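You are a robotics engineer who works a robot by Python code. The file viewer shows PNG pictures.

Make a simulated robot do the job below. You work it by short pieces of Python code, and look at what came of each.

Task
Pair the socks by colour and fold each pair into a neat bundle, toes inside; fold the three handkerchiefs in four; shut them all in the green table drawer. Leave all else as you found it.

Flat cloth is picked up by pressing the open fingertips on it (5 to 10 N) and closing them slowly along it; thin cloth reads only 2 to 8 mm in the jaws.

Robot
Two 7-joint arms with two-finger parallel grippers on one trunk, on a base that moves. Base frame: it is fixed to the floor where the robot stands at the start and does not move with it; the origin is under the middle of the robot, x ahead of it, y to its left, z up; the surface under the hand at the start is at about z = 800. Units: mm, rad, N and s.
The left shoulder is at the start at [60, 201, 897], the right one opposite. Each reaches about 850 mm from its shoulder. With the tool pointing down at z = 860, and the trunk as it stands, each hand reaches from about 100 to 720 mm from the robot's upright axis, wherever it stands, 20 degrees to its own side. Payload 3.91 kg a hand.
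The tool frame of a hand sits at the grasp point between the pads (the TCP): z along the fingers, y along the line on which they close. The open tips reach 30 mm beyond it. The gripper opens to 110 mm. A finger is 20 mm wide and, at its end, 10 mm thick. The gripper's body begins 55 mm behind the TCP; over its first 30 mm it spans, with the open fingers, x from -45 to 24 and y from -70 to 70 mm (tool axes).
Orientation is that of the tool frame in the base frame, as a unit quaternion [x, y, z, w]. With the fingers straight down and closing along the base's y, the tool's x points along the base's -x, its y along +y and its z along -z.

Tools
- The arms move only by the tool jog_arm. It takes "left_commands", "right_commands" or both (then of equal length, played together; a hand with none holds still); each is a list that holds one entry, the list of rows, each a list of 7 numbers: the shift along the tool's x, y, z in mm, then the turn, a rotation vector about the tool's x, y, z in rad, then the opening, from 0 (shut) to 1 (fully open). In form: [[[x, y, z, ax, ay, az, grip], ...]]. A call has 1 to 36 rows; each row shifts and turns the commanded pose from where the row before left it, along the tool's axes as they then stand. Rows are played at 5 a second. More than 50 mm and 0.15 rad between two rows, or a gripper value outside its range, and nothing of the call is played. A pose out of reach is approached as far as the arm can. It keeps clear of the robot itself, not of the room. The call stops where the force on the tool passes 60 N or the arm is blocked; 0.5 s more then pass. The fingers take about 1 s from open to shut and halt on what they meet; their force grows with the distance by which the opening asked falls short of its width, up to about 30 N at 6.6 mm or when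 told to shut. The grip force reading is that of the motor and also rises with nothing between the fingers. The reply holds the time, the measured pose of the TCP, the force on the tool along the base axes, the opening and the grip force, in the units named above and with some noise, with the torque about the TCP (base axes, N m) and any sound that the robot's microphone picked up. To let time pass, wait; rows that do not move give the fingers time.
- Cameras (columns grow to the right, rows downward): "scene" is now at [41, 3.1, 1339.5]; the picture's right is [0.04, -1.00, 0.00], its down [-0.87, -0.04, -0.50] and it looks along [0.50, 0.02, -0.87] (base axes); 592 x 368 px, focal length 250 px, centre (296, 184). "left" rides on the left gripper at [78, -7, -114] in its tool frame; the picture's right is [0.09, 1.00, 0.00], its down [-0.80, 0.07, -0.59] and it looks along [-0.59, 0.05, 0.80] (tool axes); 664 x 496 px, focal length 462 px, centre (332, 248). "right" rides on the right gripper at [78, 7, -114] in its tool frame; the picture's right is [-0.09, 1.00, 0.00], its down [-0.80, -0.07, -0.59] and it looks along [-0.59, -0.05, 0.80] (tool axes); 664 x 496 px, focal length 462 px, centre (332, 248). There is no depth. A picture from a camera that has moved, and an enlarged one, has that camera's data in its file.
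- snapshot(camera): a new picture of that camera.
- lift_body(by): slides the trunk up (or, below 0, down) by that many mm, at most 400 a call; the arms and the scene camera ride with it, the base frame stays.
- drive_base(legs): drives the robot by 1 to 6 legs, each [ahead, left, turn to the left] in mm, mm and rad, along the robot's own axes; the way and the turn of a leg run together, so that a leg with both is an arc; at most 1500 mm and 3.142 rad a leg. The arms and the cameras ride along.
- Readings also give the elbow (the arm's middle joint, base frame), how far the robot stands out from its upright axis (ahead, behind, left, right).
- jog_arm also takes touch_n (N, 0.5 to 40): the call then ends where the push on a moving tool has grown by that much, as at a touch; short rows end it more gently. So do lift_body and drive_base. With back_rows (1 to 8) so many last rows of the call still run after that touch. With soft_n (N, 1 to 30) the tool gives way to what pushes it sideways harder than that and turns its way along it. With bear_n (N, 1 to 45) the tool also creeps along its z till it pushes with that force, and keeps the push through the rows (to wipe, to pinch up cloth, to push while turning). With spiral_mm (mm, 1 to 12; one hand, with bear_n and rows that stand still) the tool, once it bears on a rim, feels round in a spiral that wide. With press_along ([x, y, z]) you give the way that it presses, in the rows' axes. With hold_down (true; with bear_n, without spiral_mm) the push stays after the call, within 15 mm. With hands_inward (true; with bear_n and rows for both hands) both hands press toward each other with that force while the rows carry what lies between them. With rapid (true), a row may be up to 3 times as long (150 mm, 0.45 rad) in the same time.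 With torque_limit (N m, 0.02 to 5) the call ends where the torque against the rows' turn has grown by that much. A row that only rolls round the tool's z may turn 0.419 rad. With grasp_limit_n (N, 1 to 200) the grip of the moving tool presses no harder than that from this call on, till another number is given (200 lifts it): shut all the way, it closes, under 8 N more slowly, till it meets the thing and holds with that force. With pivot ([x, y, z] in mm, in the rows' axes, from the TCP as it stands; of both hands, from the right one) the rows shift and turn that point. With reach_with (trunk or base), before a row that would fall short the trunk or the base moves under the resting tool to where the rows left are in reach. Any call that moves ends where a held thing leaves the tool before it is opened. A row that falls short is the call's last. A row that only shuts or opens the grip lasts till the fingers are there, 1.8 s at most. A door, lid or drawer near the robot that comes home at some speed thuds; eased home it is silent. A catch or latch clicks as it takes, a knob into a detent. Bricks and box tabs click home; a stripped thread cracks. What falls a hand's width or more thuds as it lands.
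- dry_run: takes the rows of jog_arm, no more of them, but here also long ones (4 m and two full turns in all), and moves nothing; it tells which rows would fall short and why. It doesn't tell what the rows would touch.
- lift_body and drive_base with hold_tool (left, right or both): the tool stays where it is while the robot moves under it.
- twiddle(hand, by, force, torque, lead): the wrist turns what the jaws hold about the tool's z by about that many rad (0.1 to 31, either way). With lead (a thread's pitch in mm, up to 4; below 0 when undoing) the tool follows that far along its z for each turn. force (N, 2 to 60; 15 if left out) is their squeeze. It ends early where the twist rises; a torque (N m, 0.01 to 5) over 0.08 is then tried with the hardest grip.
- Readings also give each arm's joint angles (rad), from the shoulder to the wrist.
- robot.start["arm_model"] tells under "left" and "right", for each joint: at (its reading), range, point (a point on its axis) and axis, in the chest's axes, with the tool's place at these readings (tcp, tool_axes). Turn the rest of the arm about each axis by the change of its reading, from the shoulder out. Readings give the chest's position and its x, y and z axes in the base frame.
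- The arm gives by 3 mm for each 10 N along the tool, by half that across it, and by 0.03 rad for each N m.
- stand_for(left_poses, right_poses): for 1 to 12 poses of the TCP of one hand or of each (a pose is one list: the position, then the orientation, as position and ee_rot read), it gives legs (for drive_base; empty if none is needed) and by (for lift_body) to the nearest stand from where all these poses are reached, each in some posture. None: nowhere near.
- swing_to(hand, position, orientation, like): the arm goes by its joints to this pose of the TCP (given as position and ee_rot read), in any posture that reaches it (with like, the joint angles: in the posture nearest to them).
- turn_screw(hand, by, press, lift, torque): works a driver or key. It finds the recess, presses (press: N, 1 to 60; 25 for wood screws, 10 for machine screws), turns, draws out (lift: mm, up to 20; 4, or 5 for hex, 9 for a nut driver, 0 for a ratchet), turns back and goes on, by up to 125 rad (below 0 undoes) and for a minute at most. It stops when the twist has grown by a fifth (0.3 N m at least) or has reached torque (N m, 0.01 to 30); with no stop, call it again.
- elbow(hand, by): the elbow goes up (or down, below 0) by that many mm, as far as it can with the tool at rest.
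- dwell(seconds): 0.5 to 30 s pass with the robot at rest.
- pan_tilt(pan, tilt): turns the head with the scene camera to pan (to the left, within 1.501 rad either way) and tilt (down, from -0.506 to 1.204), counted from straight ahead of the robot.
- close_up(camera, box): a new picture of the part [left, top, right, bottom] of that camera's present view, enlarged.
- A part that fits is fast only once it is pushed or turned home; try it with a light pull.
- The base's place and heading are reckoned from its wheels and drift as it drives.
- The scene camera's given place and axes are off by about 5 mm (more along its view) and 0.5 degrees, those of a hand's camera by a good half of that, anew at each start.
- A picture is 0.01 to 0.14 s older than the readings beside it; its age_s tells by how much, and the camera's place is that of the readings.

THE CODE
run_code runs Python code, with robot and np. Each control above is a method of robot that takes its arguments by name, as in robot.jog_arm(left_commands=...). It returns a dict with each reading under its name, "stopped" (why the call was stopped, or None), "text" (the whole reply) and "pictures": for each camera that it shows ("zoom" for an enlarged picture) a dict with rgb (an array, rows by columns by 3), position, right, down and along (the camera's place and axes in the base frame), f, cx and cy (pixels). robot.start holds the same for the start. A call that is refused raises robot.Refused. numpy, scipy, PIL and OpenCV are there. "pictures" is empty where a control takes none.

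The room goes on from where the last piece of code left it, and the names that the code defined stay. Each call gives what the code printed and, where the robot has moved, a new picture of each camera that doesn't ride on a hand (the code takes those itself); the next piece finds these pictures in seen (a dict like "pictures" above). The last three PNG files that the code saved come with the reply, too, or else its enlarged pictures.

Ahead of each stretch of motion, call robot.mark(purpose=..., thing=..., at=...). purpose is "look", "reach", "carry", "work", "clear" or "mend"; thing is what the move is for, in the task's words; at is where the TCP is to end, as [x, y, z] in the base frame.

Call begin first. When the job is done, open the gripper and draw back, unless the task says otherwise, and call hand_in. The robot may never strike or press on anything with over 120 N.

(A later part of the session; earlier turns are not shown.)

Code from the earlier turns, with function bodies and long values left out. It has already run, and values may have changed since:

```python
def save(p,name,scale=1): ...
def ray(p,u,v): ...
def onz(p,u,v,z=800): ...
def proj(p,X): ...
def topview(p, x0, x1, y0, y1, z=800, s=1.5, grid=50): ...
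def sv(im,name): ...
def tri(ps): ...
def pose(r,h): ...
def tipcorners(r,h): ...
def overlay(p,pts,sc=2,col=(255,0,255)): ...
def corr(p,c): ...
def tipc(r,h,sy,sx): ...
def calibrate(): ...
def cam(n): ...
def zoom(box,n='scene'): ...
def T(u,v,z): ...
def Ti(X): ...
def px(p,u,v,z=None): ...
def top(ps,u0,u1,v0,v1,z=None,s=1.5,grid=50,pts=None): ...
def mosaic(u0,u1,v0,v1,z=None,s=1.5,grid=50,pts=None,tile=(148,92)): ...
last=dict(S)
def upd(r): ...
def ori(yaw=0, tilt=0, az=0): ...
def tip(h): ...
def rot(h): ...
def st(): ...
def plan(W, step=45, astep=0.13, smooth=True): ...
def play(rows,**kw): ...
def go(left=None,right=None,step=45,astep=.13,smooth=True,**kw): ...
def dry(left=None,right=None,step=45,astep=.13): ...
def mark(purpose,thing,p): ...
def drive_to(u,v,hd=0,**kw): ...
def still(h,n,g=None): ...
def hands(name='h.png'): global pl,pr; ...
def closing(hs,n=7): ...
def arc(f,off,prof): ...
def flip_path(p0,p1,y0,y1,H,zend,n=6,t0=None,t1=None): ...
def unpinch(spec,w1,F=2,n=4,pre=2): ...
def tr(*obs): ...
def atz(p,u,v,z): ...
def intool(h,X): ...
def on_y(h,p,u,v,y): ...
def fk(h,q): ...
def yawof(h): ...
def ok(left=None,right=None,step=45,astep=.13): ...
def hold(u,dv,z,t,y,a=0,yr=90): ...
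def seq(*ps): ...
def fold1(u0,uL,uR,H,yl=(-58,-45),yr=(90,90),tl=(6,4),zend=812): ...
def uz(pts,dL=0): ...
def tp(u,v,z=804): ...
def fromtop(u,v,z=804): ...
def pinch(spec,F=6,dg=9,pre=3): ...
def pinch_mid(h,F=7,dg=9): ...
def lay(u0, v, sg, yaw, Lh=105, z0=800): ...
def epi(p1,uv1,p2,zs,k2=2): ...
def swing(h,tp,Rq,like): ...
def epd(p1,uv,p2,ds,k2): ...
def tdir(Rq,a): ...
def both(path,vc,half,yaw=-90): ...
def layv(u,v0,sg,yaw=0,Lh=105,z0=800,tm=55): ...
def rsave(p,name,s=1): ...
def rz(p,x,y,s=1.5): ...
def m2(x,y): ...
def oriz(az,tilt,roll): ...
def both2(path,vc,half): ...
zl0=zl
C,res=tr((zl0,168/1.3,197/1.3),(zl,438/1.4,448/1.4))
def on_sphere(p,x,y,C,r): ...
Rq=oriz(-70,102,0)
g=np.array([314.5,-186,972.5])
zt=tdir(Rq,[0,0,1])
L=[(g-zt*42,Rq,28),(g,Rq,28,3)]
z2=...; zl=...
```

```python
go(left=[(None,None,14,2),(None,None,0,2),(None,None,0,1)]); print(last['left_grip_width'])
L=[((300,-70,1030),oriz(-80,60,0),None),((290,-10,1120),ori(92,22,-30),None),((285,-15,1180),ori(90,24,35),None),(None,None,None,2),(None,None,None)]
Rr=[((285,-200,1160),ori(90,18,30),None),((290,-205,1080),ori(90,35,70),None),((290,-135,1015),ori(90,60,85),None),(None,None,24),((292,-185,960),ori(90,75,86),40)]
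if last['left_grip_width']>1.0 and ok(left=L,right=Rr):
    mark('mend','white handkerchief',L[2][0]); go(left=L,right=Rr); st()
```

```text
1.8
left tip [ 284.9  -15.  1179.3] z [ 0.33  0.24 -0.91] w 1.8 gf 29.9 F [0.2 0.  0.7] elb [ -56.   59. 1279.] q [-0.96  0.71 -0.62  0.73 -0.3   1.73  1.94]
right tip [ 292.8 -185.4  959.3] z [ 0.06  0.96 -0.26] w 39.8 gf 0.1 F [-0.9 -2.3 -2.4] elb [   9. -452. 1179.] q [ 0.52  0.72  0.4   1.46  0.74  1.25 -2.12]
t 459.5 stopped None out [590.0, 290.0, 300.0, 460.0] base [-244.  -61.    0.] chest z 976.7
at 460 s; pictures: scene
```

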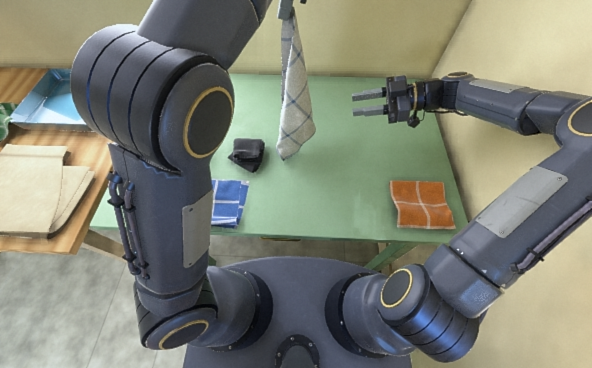

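```python
hands('h.png'); z2=zoom([220,0,380,170]); save(z2,'z2.png',1.5)
```

```text
at 460 s; pictures: h.png, z2.png
```

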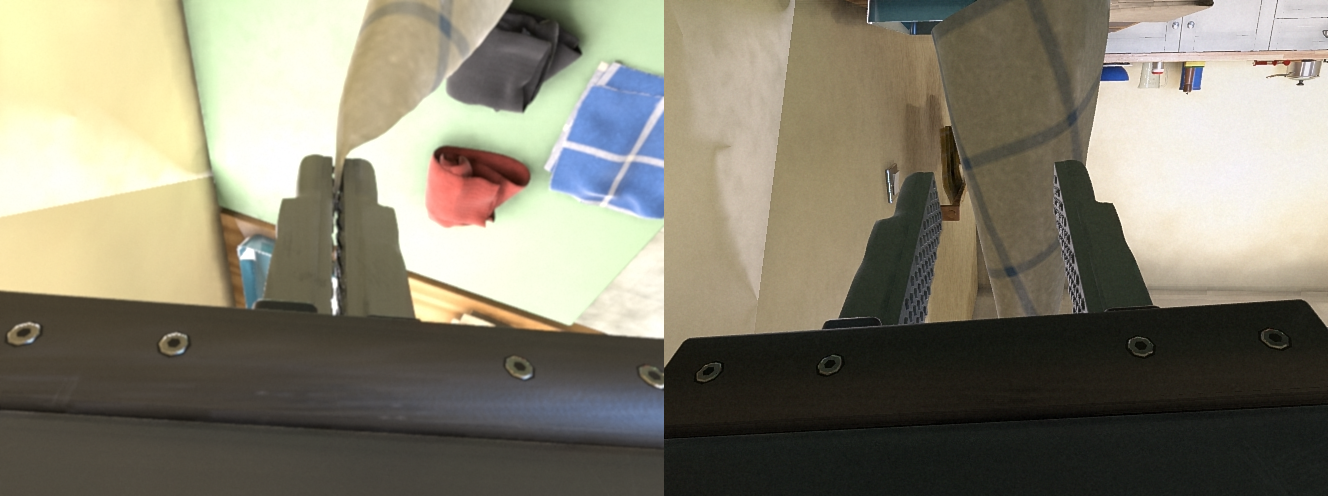

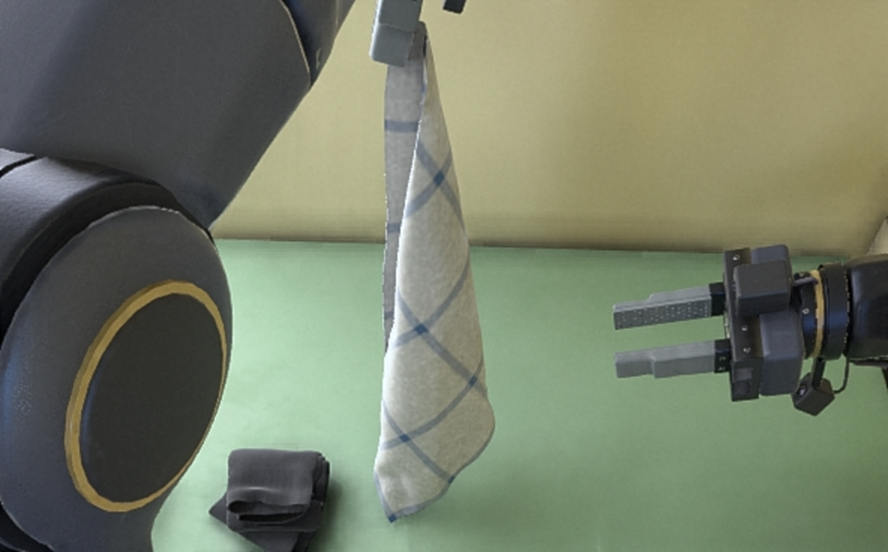

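```python
L=[((295,-25,1185),ori(120,20,-5),None),((310,-35,1185),ori(152,28,-45),None)]
Rr=[((296,-178,965),ori(88,72,84),40),((300,-172,975),ori(86,68,82),40)]
if ok(left=L,right=Rr):
    mark('mend','white handkerchief',L[-1][0]); go(left=L,right=Rr,astep=.1); st()
```

```text
left tip [ 309.   -35.5 1185.8] z [ 0.33 -0.34 -0.88] w 1.8 gf 29.7 F [0.1 0.2 0.2] elb [ -57.  117. 1290.] q [-0.81  0.56 -0.62  0.84  0.22  1.48  2.93]
right tip [ 299.2 -171.2  975.3] z [ 0.13  0.92 -0.37] w 39.8 gf 0.1 F [-0.7 -1.8 -2.8] elb [  -7. -434. 1207.] q [ 0.44  0.62  0.37  1.5   0.71  1.13 -2.01]
t 466.6 stopped None out [590.0, 290.0, 300.0, 450.0] base [-244.  -61.    0.] chest z 976.7
at 467 s; pictures: scene
```

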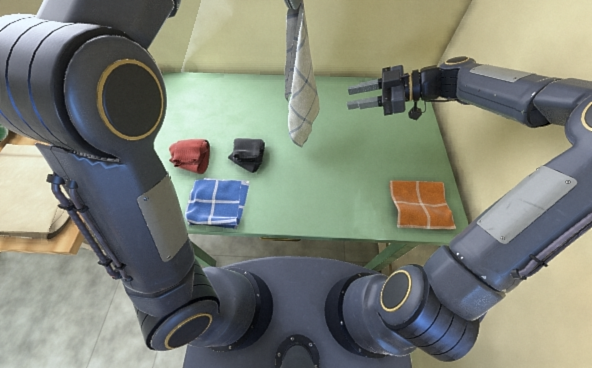

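```python
hands('h.png'); z2=zoom([240,0,400,170]); save(z2,'z2.png',1.5)
```

```text
at 468 s; pictures: h.png, z2.png
```

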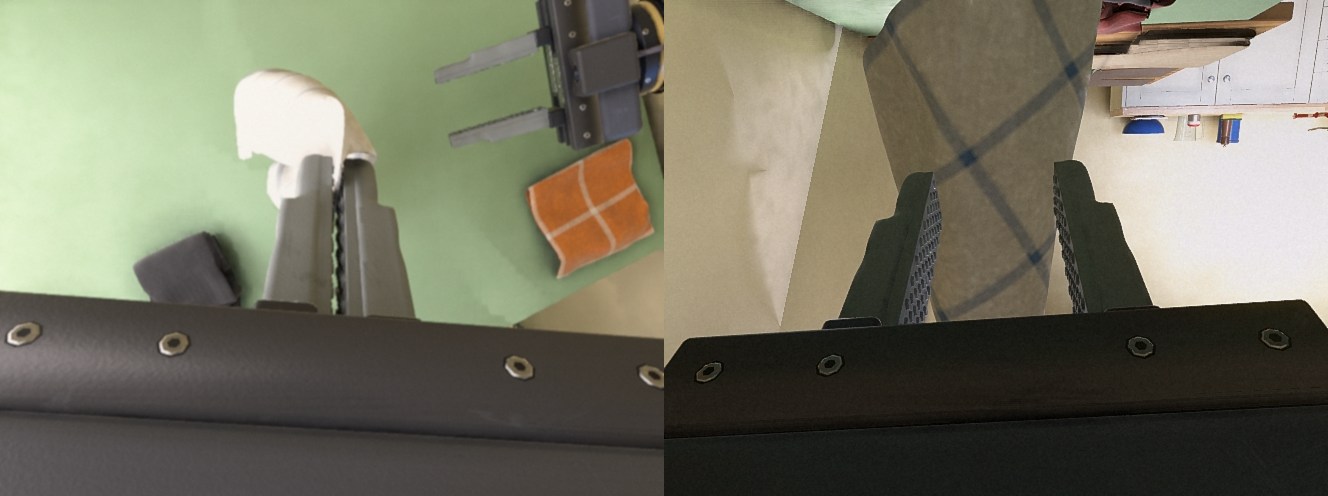

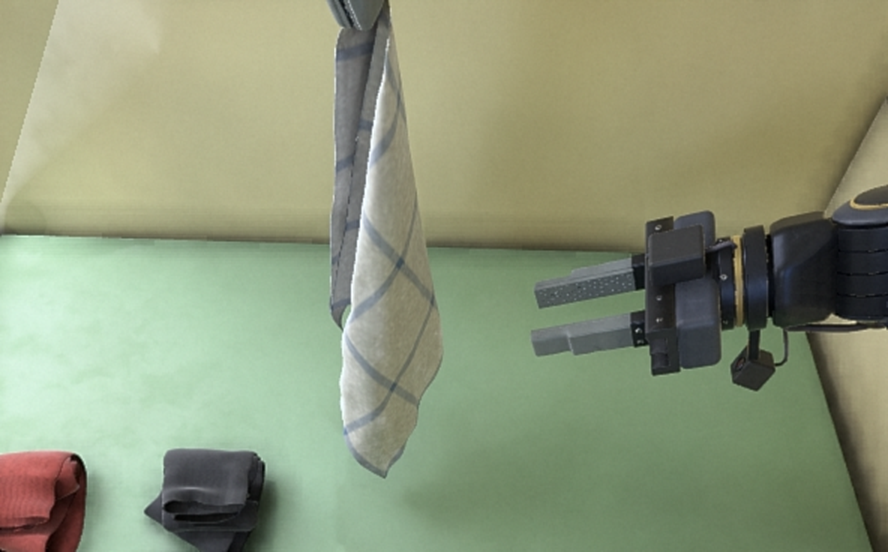

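```python
zl=zoom([215,55,395,215],'left'); save(zl,'zl.png',1.4); z2=zoom([270,60,335,155]); save(z2,'z2.png',1.5); z1=zoom([270,0,335,80]); save(z1,'z1.png',1.5)
```

```text
at 468 s; pictures: zl.png, z2.png, z1.png
```

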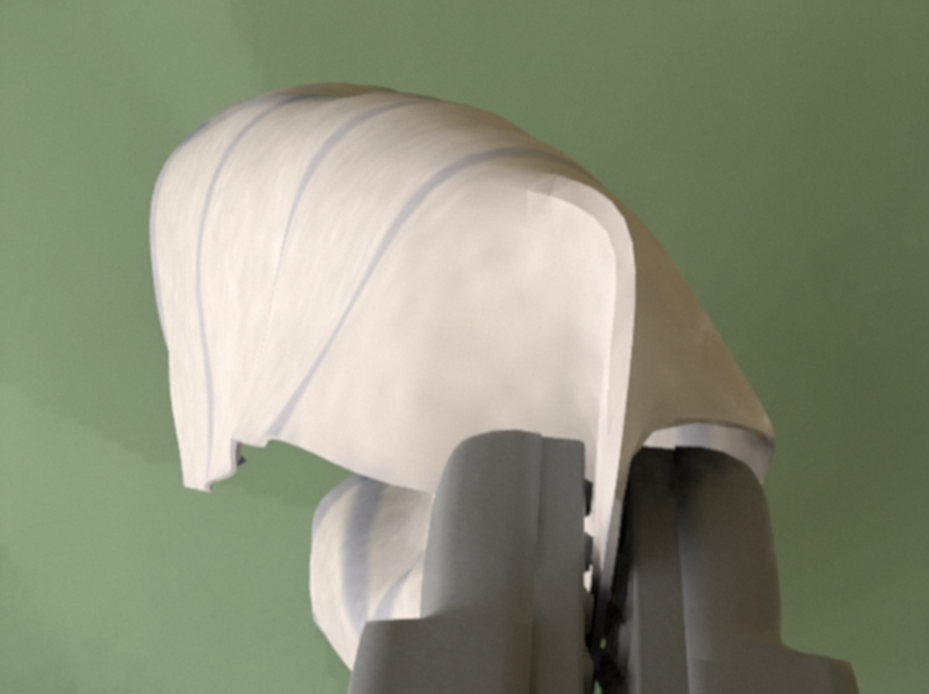

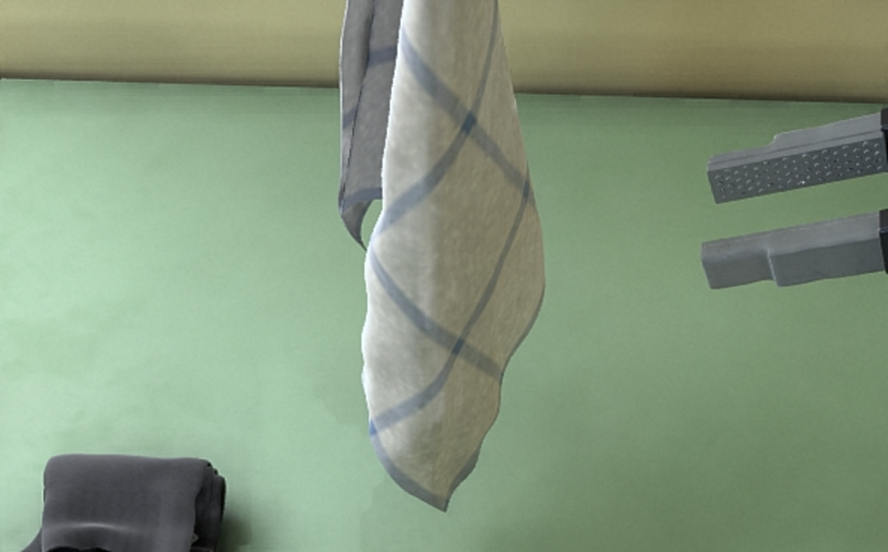

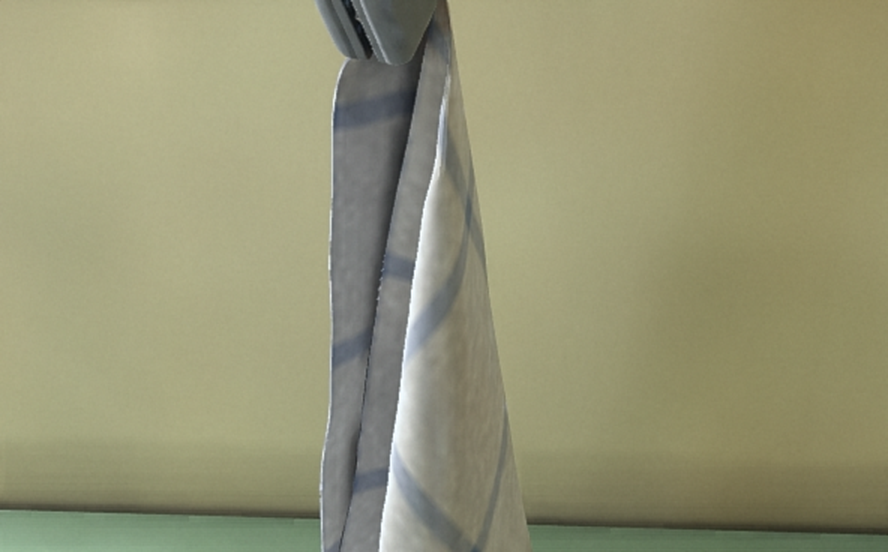

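```python
L=[((275,-50,1185),ori(140,30,-105),None,5)]
if ok(left=L):
    mark('mend','white handkerchief',L[-1][0]); go(left=L,astep=.12); st()
```

```text
left tip [ 277.2  -49.  1185. ] z [-0.09 -0.48 -0.87] w 1.8 gf 29.7 F [0.7 0.2 0.2] elb [  34.  127. 1235.] q [-0.45  0.79 -0.11  0.37  0.27  2.    2.96]
right tip [ 299.  -171.2  975.6] z [ 0.13  0.92 -0.37] w 39.8 gf 0.0 F [-0.6 -2.  -2.6] elb [  -7. -434. 1207.] q [ 0.44  0.61  0.37  1.5   0.71  1.13 -2.  ]
t 469.5 stopped None out [630.0, 290.0, 290.0, 450.0] base [-244.  -61.    0.] chest z 975.4
at 470 s; pictures: scene
```

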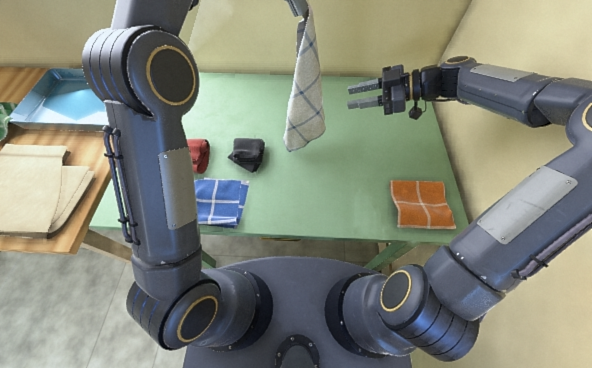

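```python
hands('h.png'); z2=zoom([240,0,400,170]); save(z2,'z2.png',1.5)
```

```text
at 470 s; pictures: h.png, z2.png
```

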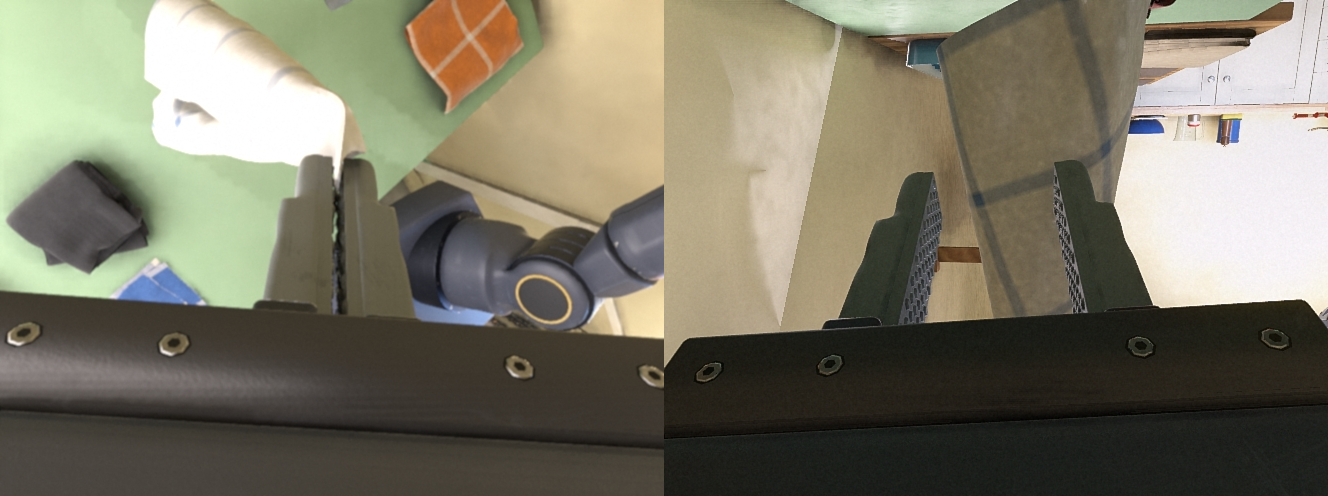

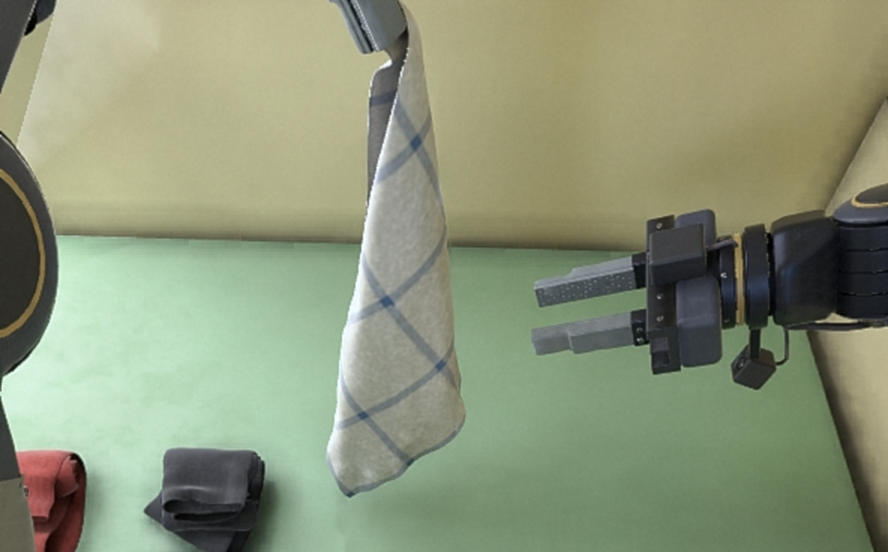

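```python
L=[((290,-42,1190),ori(110,24,-60),None),((305,-35,1190),ori(40,28,-35),None),((310,-35,1188),ori(-30,33,-30),None)]
if ok(left=L):
    mark('mend','white handkerchief',L[-1][0]); go(left=L,astep=.3,rapid=True); st()
```

```text
left tip [ 310.4  -35.  1187.2] z [ 0.47 -0.27 -0.84] w 1.8 gf 30.3 F [0.1 0.2 0.3] elb [ -55.  184. 1286.] q [-0.48  0.44  0.15  1.   -0.38  1.32  0.02]
right tip [ 299.3 -171.   975.4] z [ 0.13  0.92 -0.37] w 39.8 gf 0.1 F [-0.4 -1.7 -2.7] elb [  -7. -434. 1206.] q [ 0.44  0.61  0.37  1.5   0.71  1.13 -2.  ]
t 474.4 stopped None out [590.0, 290.0, 320.0, 450.0] base [-244.  -61.    0.] chest z 975.4
at 474 s; pictures: scene
```

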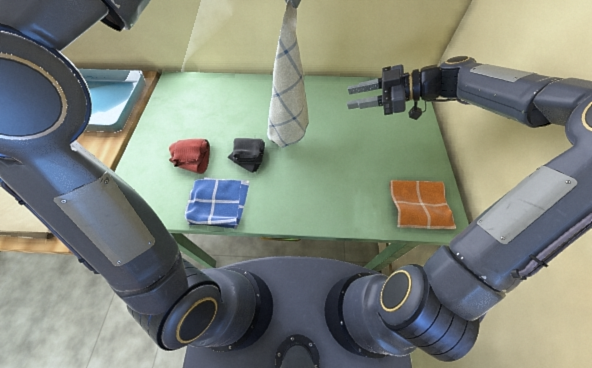

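```python
hands('h.png'); z2=zoom([240,0,400,170]); save(z2,'z2.png',1.5)
```

```text
at 476 s; pictures: h.png, z2.png
```

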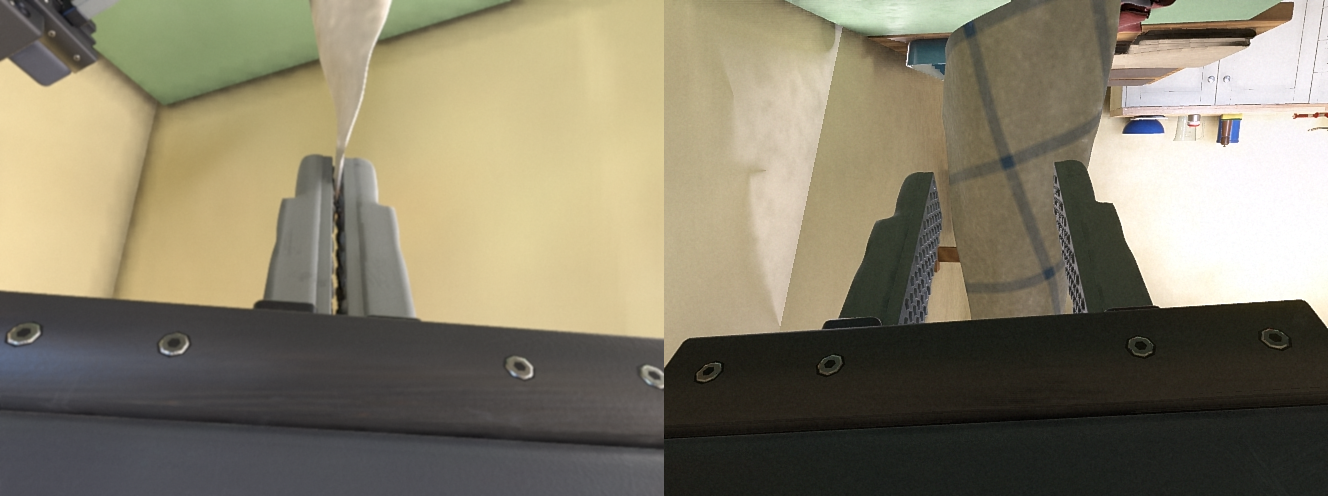

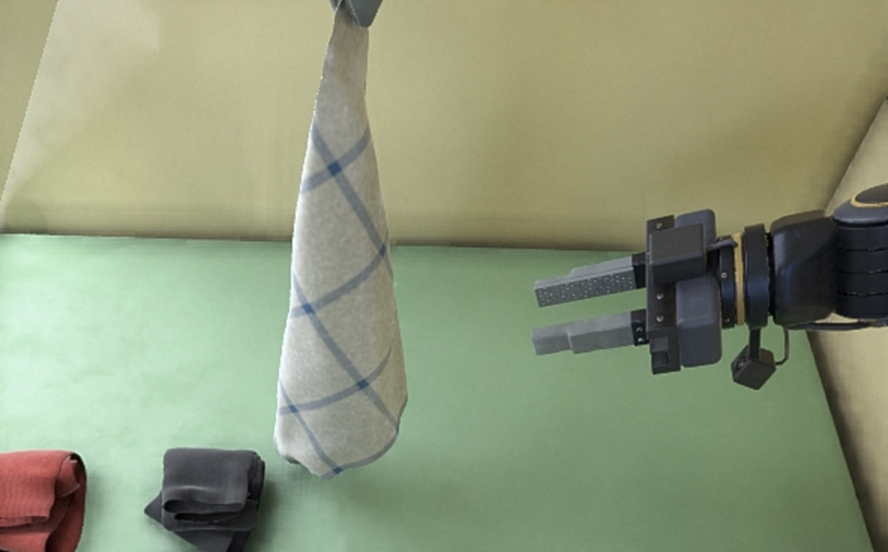

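```python
L=[((275,-32,1198),ori(-75,22,-60),None),((225,-28,1193),ori(-138,11,-120),None)]
if ok(left=L):
    mark('mend','white handkerchief',L[-1][0]); go(left=L,astep=.14); st()
```

```text
left hand would fall short: row 14, 15, 16 (row 14: joint 6 at its end (1 is at the shoulder); short by 4.0 mm and 0.122 rad; the last pose is in reach with the trunk moved by 50.0 mm; with reach_with the robot looks for a place from which the rows are in reach)
at 476 s; pictures: scene
```

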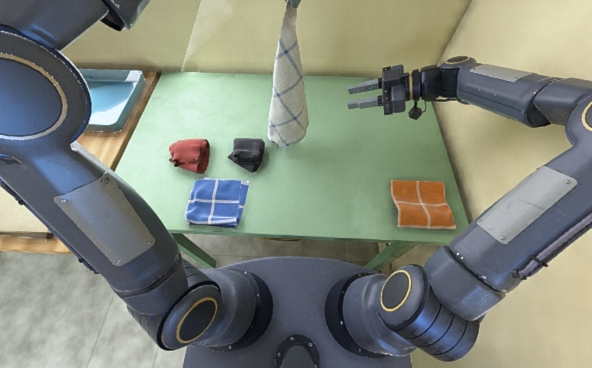

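```python
hands('h.png'); z2=zoom([240,0,400,190]); save(z2,'z2.png',1.5)
```

```text
at 476 s; pictures: h.png, z2.png
```

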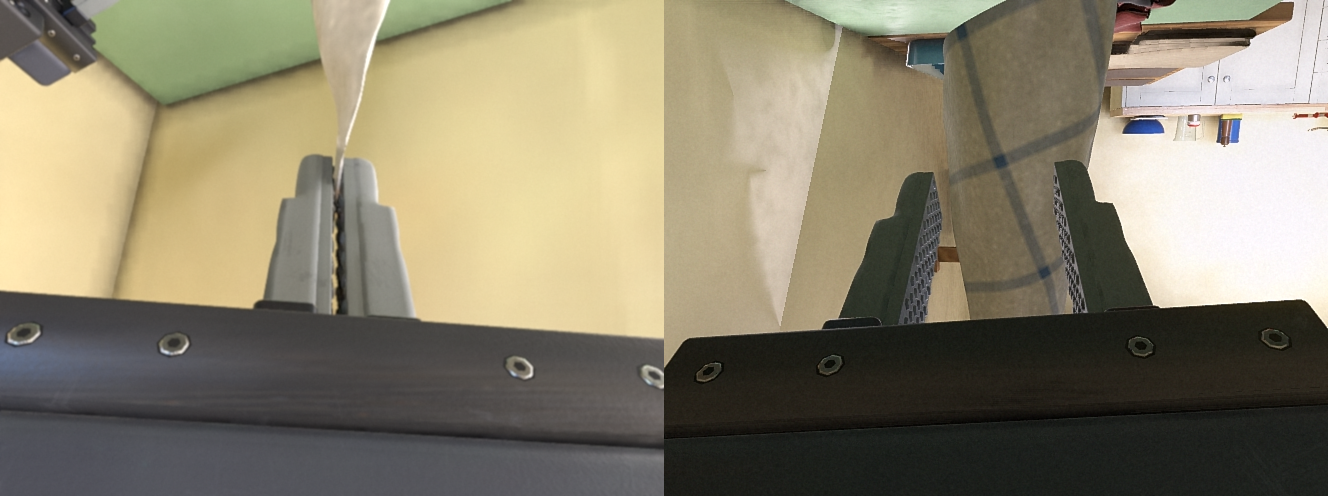

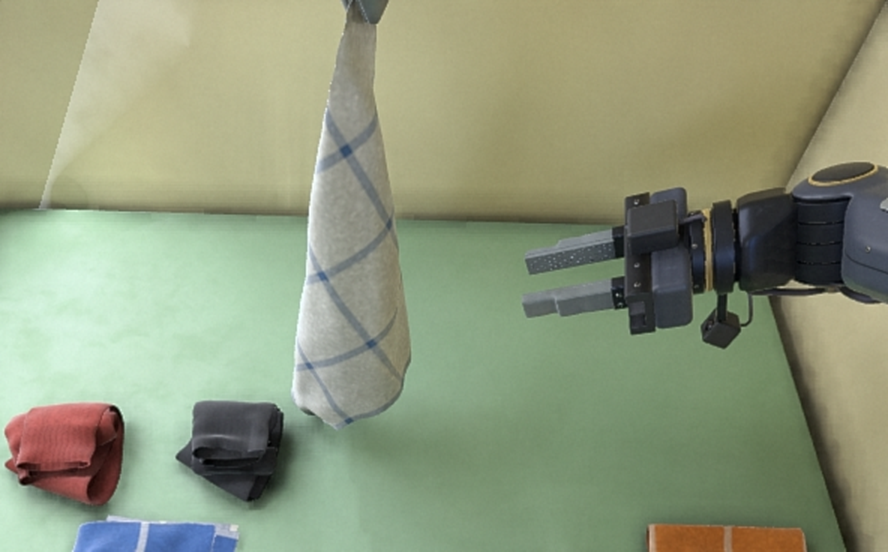

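```python
for e in [((250,-35,1190),ori(-135,18,-75),None),((255,-35,1188),ori(-135,20,-60),None),((265,-35,1188),ori(-130,22,-50),None)]:
    L=[((285,-35,1195),ori(-80,26,-45),None),e]
    if ok(left=L):
        mark('mend','white handkerchief',L[-1][0]); go(left=L,astep=.14); st(); break
```

```text
left tip [ 249.4  -35.  1191. ] z [ 0.08 -0.3  -0.95] w 1.8 gf 30.4 F [0.7 0.  0.4] elb [  -4.  176. 1261.] q [-0.36  0.6   0.47  0.7  -0.36  1.85 -1.73]
right tip [ 299.3 -171.1  975.3] z [ 0.13  0.92 -0.37] w 39.8 gf 0.2 F [-0.3 -1.7 -2.5] elb [  -7. -434. 1207.] q [ 0.44  0.61  0.37  1.5   0.71  1.13 -2.  ]
t 478.8 stopped None out [590.0, 290.0, 310.0, 450.0] base [-244.  -61.    0.] chest z 975.4
at 479 s; pictures: scene
```

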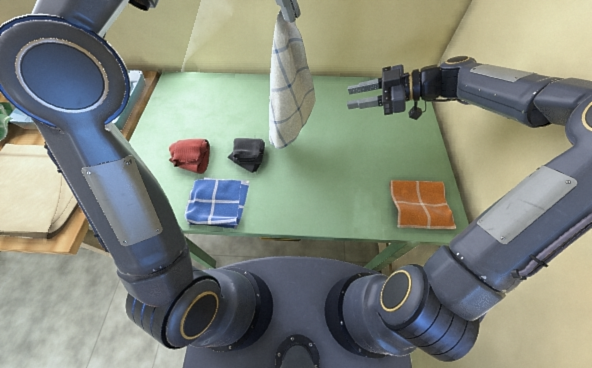

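```python
hands('h.png'); z2=zoom([240,0,400,190]); save(z2,'z2.png',1.5)
```

```text
at 480 s; pictures: h.png, z2.png
```

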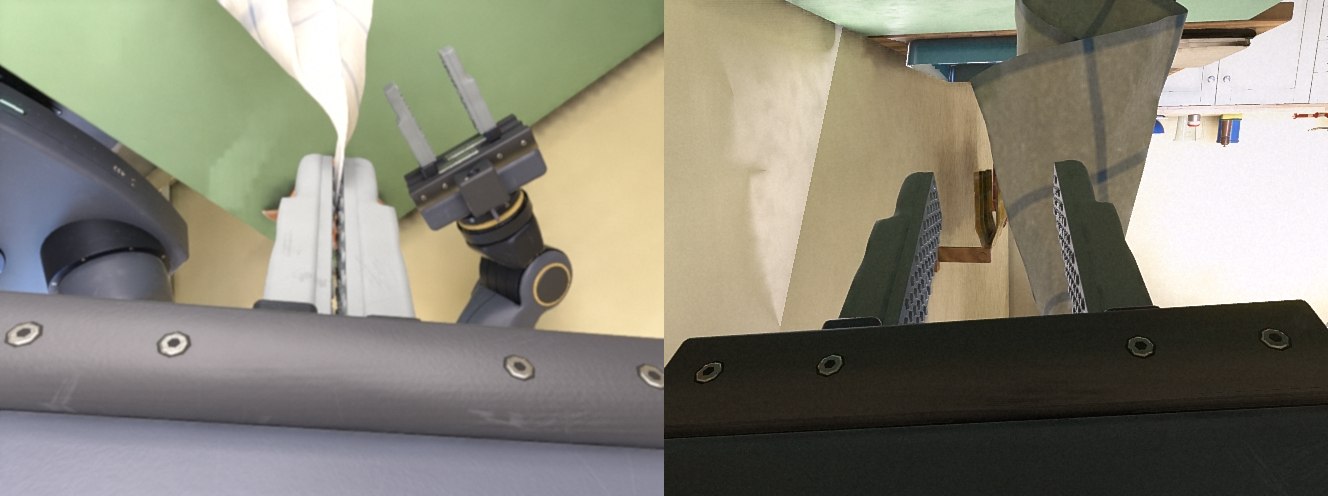

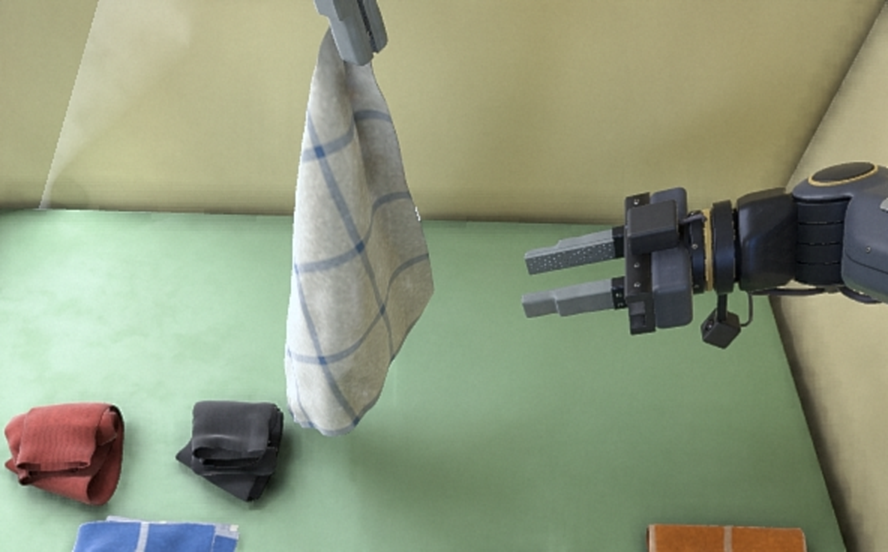

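```python
for e in [((225,-35,1200),ori(-195,18,-60),None),((225,-35,1200),ori(-192,20,-45),None),((225,-35,1198),ori(-185,22,-40),None)]:
    L=[e]; Rr=[((290,-150,975),ori(115,68,115),40)]
    if ok(left=L,right=Rr):
        mark('mend','white handkerchief',Rr[-1][0]); go(left=L,right=Rr,astep=.12); st(); break
```

```text
left tip [ 225.5  -34.3 1199.5] z [ 0.16 -0.27 -0.95] w 1.8 gf 30.1 F [0.5 0.3 0.5] elb [ -26.  200. 1271.] q [-0.3   0.5   0.63  0.87 -0.47  1.78 -2.69]
right tip [ 290.2 -149.7  974.7] z [-0.39  0.84 -0.37] w 39.8 gf 0.2 F [-1.2 -1.9 -2.9] elb [  80. -391. 1142.] q [ 0.25  0.94  0.35  0.97  0.47  1.73 -1.91]
t 484.0 stopped None out [680.0, 290.0, 340.0, 410.0] base [-244.  -61.    0.] chest z 976.4
at 484 s; pictures: scene
```

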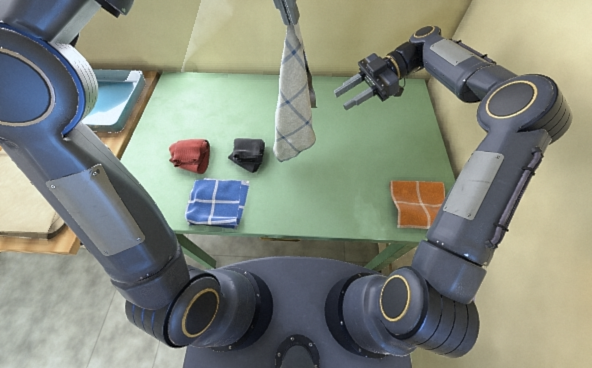

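```python
hands('h.png'); z2=zoom([240,0,400,190]); save(z2,'z2.png',1.5)
```

```text
at 485 s; pictures: h.png, z2.png
```

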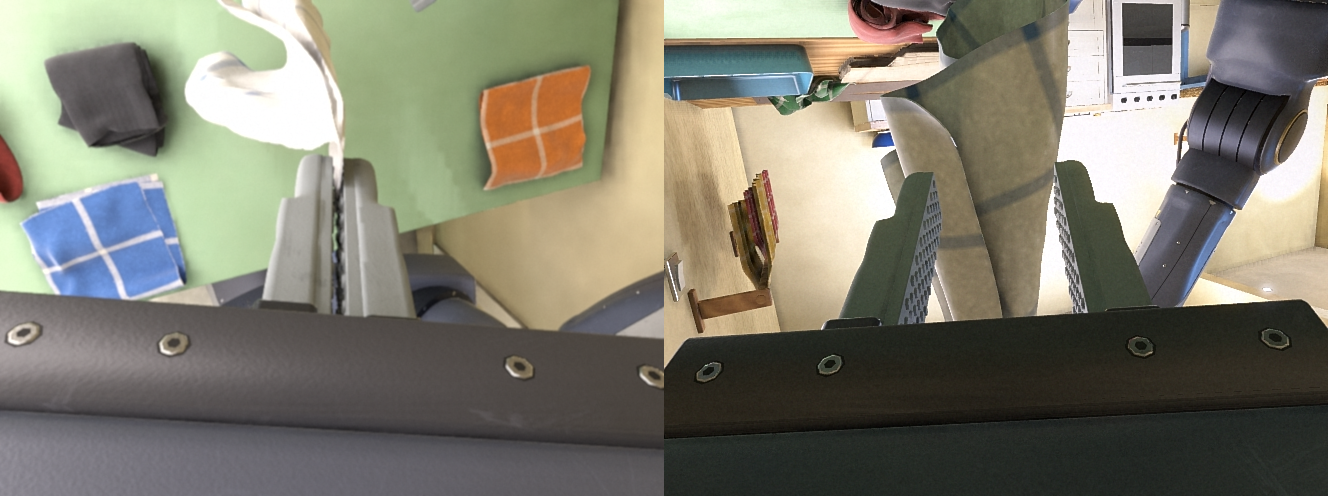

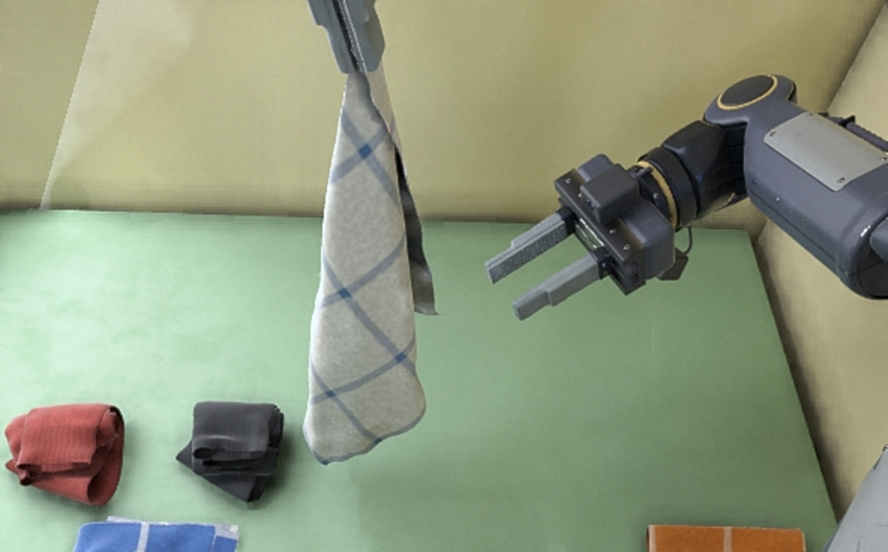

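```python
zr=zoom([170,60,400,320],'right'); save(zr,'zr.png',1.5); z2=zoom([280,40,350,125]); save(z2,'z2.png',1.5); zl=zoom([170,0,380,170],'left'); save(zl,'zl.png',1.3)
```

```text
at 485 s; pictures: zr.png, z2.png, zl.png
```

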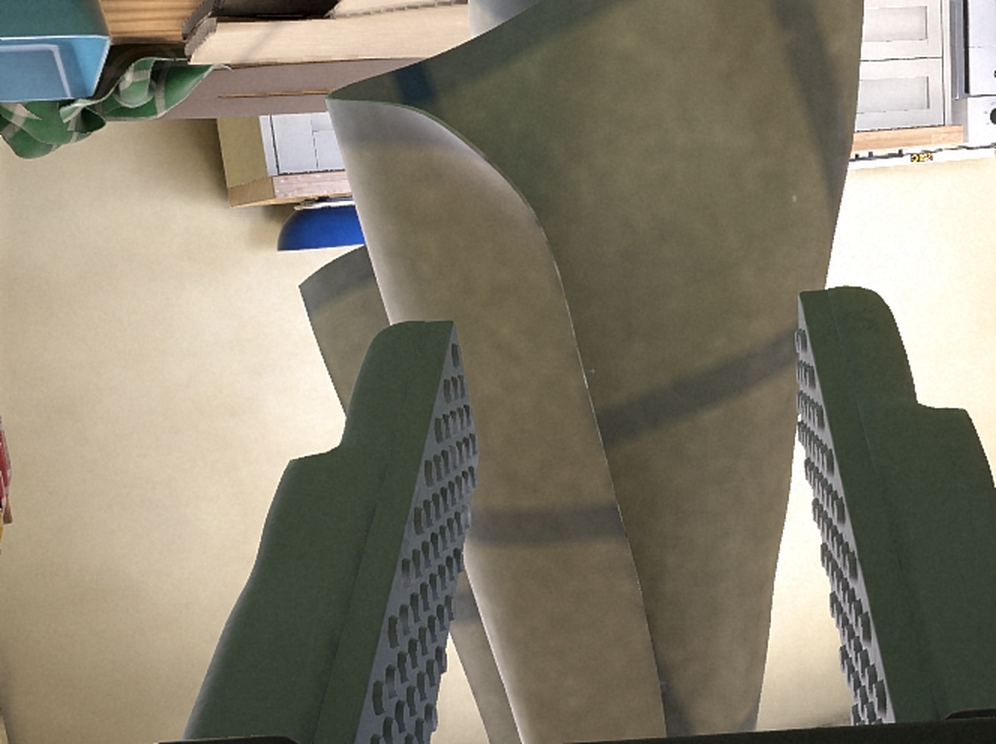

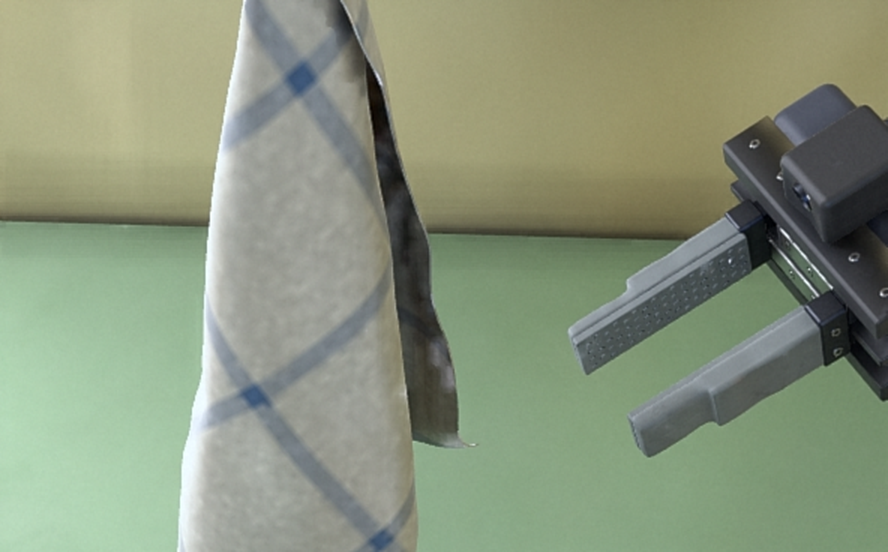

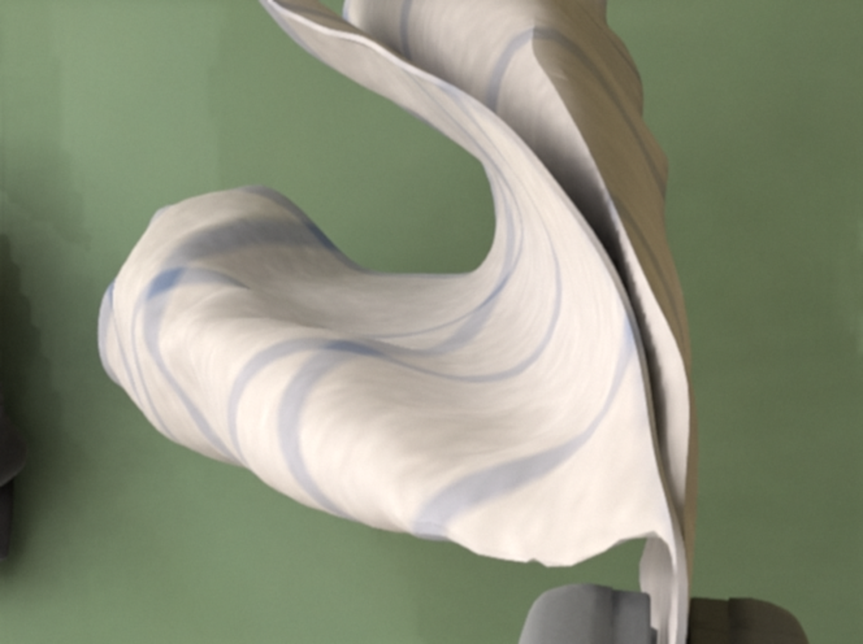

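```python
mark('mend','white handkerchief',tip('left'))
r=upd(robot.lift_body(by=160,hold_tool='both')); st()
def rigid(d,p,y0=-195,t=18,a0=-60): return (p,ori(y0+d,t,a0+d),None)
for D in (235,220,205):
  for P in [(250,-30,1198),(230,-25,1198),(210,-20,1198)]:
    p0=tip('left'); L=[rigid(D*k/6,p0+(np.array(P)-p0)*k/6) for k in range(1,7)]
    print(D,P,ok(left=L,astep=.14))
```

```text
left tip [ 225.8  -34.8 1198.8] z [ 0.15 -0.27 -0.95] w 1.8 gf 29.9 F [0.4 0.3 0.4] elb [ -43.  241. 1428.] q [-0.05  0.42  0.64  1.48 -0.42  1.25 -2.67]
right tip [ 290.7 -150.   973.4] z [-0.39  0.84 -0.37] w 39.8 gf 0.1 F [-1.  -1.7 -2.6] elb [ 115. -395. 1221.] q [ 0.31  1.19  0.29  0.98  0.39  1.58 -2.15]
t 488.0 stopped None out [680.0, 290.0, 380.0, 410.0] base [-244.  -61.    0.] chest z 1135.5
235 (250, -30, 1198) True
235 (230, -25, 1198) True
235 (210, -20, 1198) True
220 (250, -30, 1198) True
220 (230, -25, 1198) True
220 (210, -20, 1198) True
205 (250, -30, 1198) True
205 (230, -25, 1198) True
205 (210, -20, 1198) True
at 488 s; pictures: scene
```

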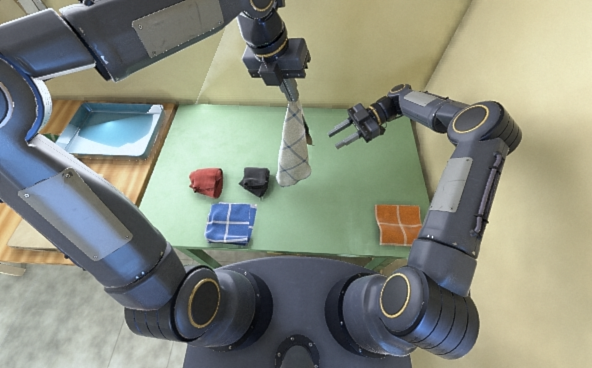

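```python
D=238; P=np.array((250,-30,1200)); p0=tip('left'); pr0=tip('right')
L=[rigid(D*k/6,p0+(P-p0)*k/6) for k in range(1,7)]
Rr=[(pr0+(np.array((280,-182,968))-pr0)*k/6,ori(115-10*k/6,68,115-10*k/6),None) for k in range(1,7)]
if ok(left=L,right=Rr,astep=.14):
    mark('mend','white handkerchief',P); go(left=L,right=Rr,astep=.14); st()
```

```text
left tip [ 249.6  -30.3 1201.6] z [-0.31  0.01 -0.95] w 1.8 gf 30.1 F [0.6 0.3 0.6] elb [  35.   95. 1390.] q [-0.55  0.85 -0.17  0.75 -0.07  1.97  1.21]
right tip [ 280.2 -182.7  969.3] z [-0.24  0.9  -0.37] w 39.8 gf 0.0 F [-0.9 -1.7 -2.5] elb [  85. -434. 1244.] q [ 0.44  1.08  0.29  1.19  0.44  1.42 -2.2 ]
t 494.5 stopped None out [640.0, 290.0, 300.0, 450.0] base [-244.  -61.    0.] chest z 1135.5
at 494 s; pictures: scene
```

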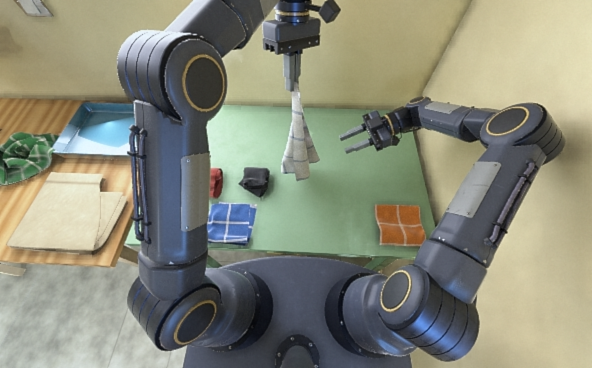

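```python
hands('h.png'); z2=zoom([250,70,390,210]); save(z2,'z2.png',1.5)
```

```text
at 495 s; pictures: h.png, z2.png
```

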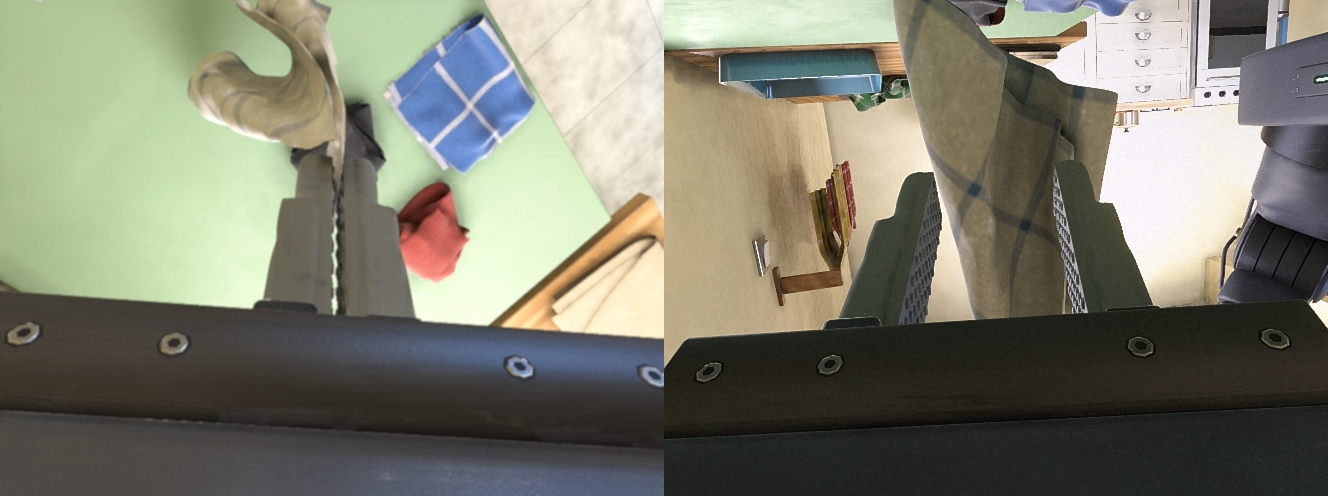

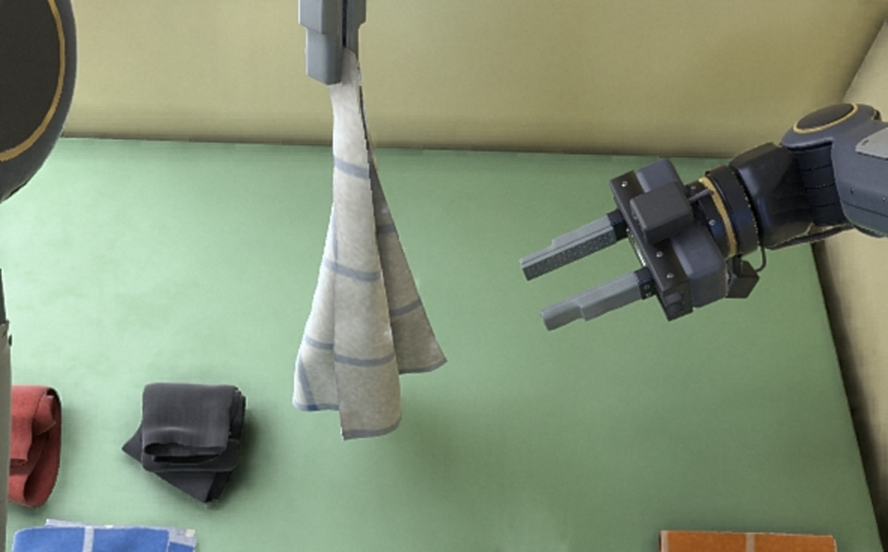

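```python
z2=zoom([285,125,345,185]); save(z2,'z2.png',1.5); zr=zoom([310,40,480,210],'right'); save(zr,'zr.png',1.4); zl=zoom([200,0,380,130],'left'); save(zl,'zl.png',1.2)
```

```text
at 497 s; pictures: z2.png, zr.png, zl.png
```

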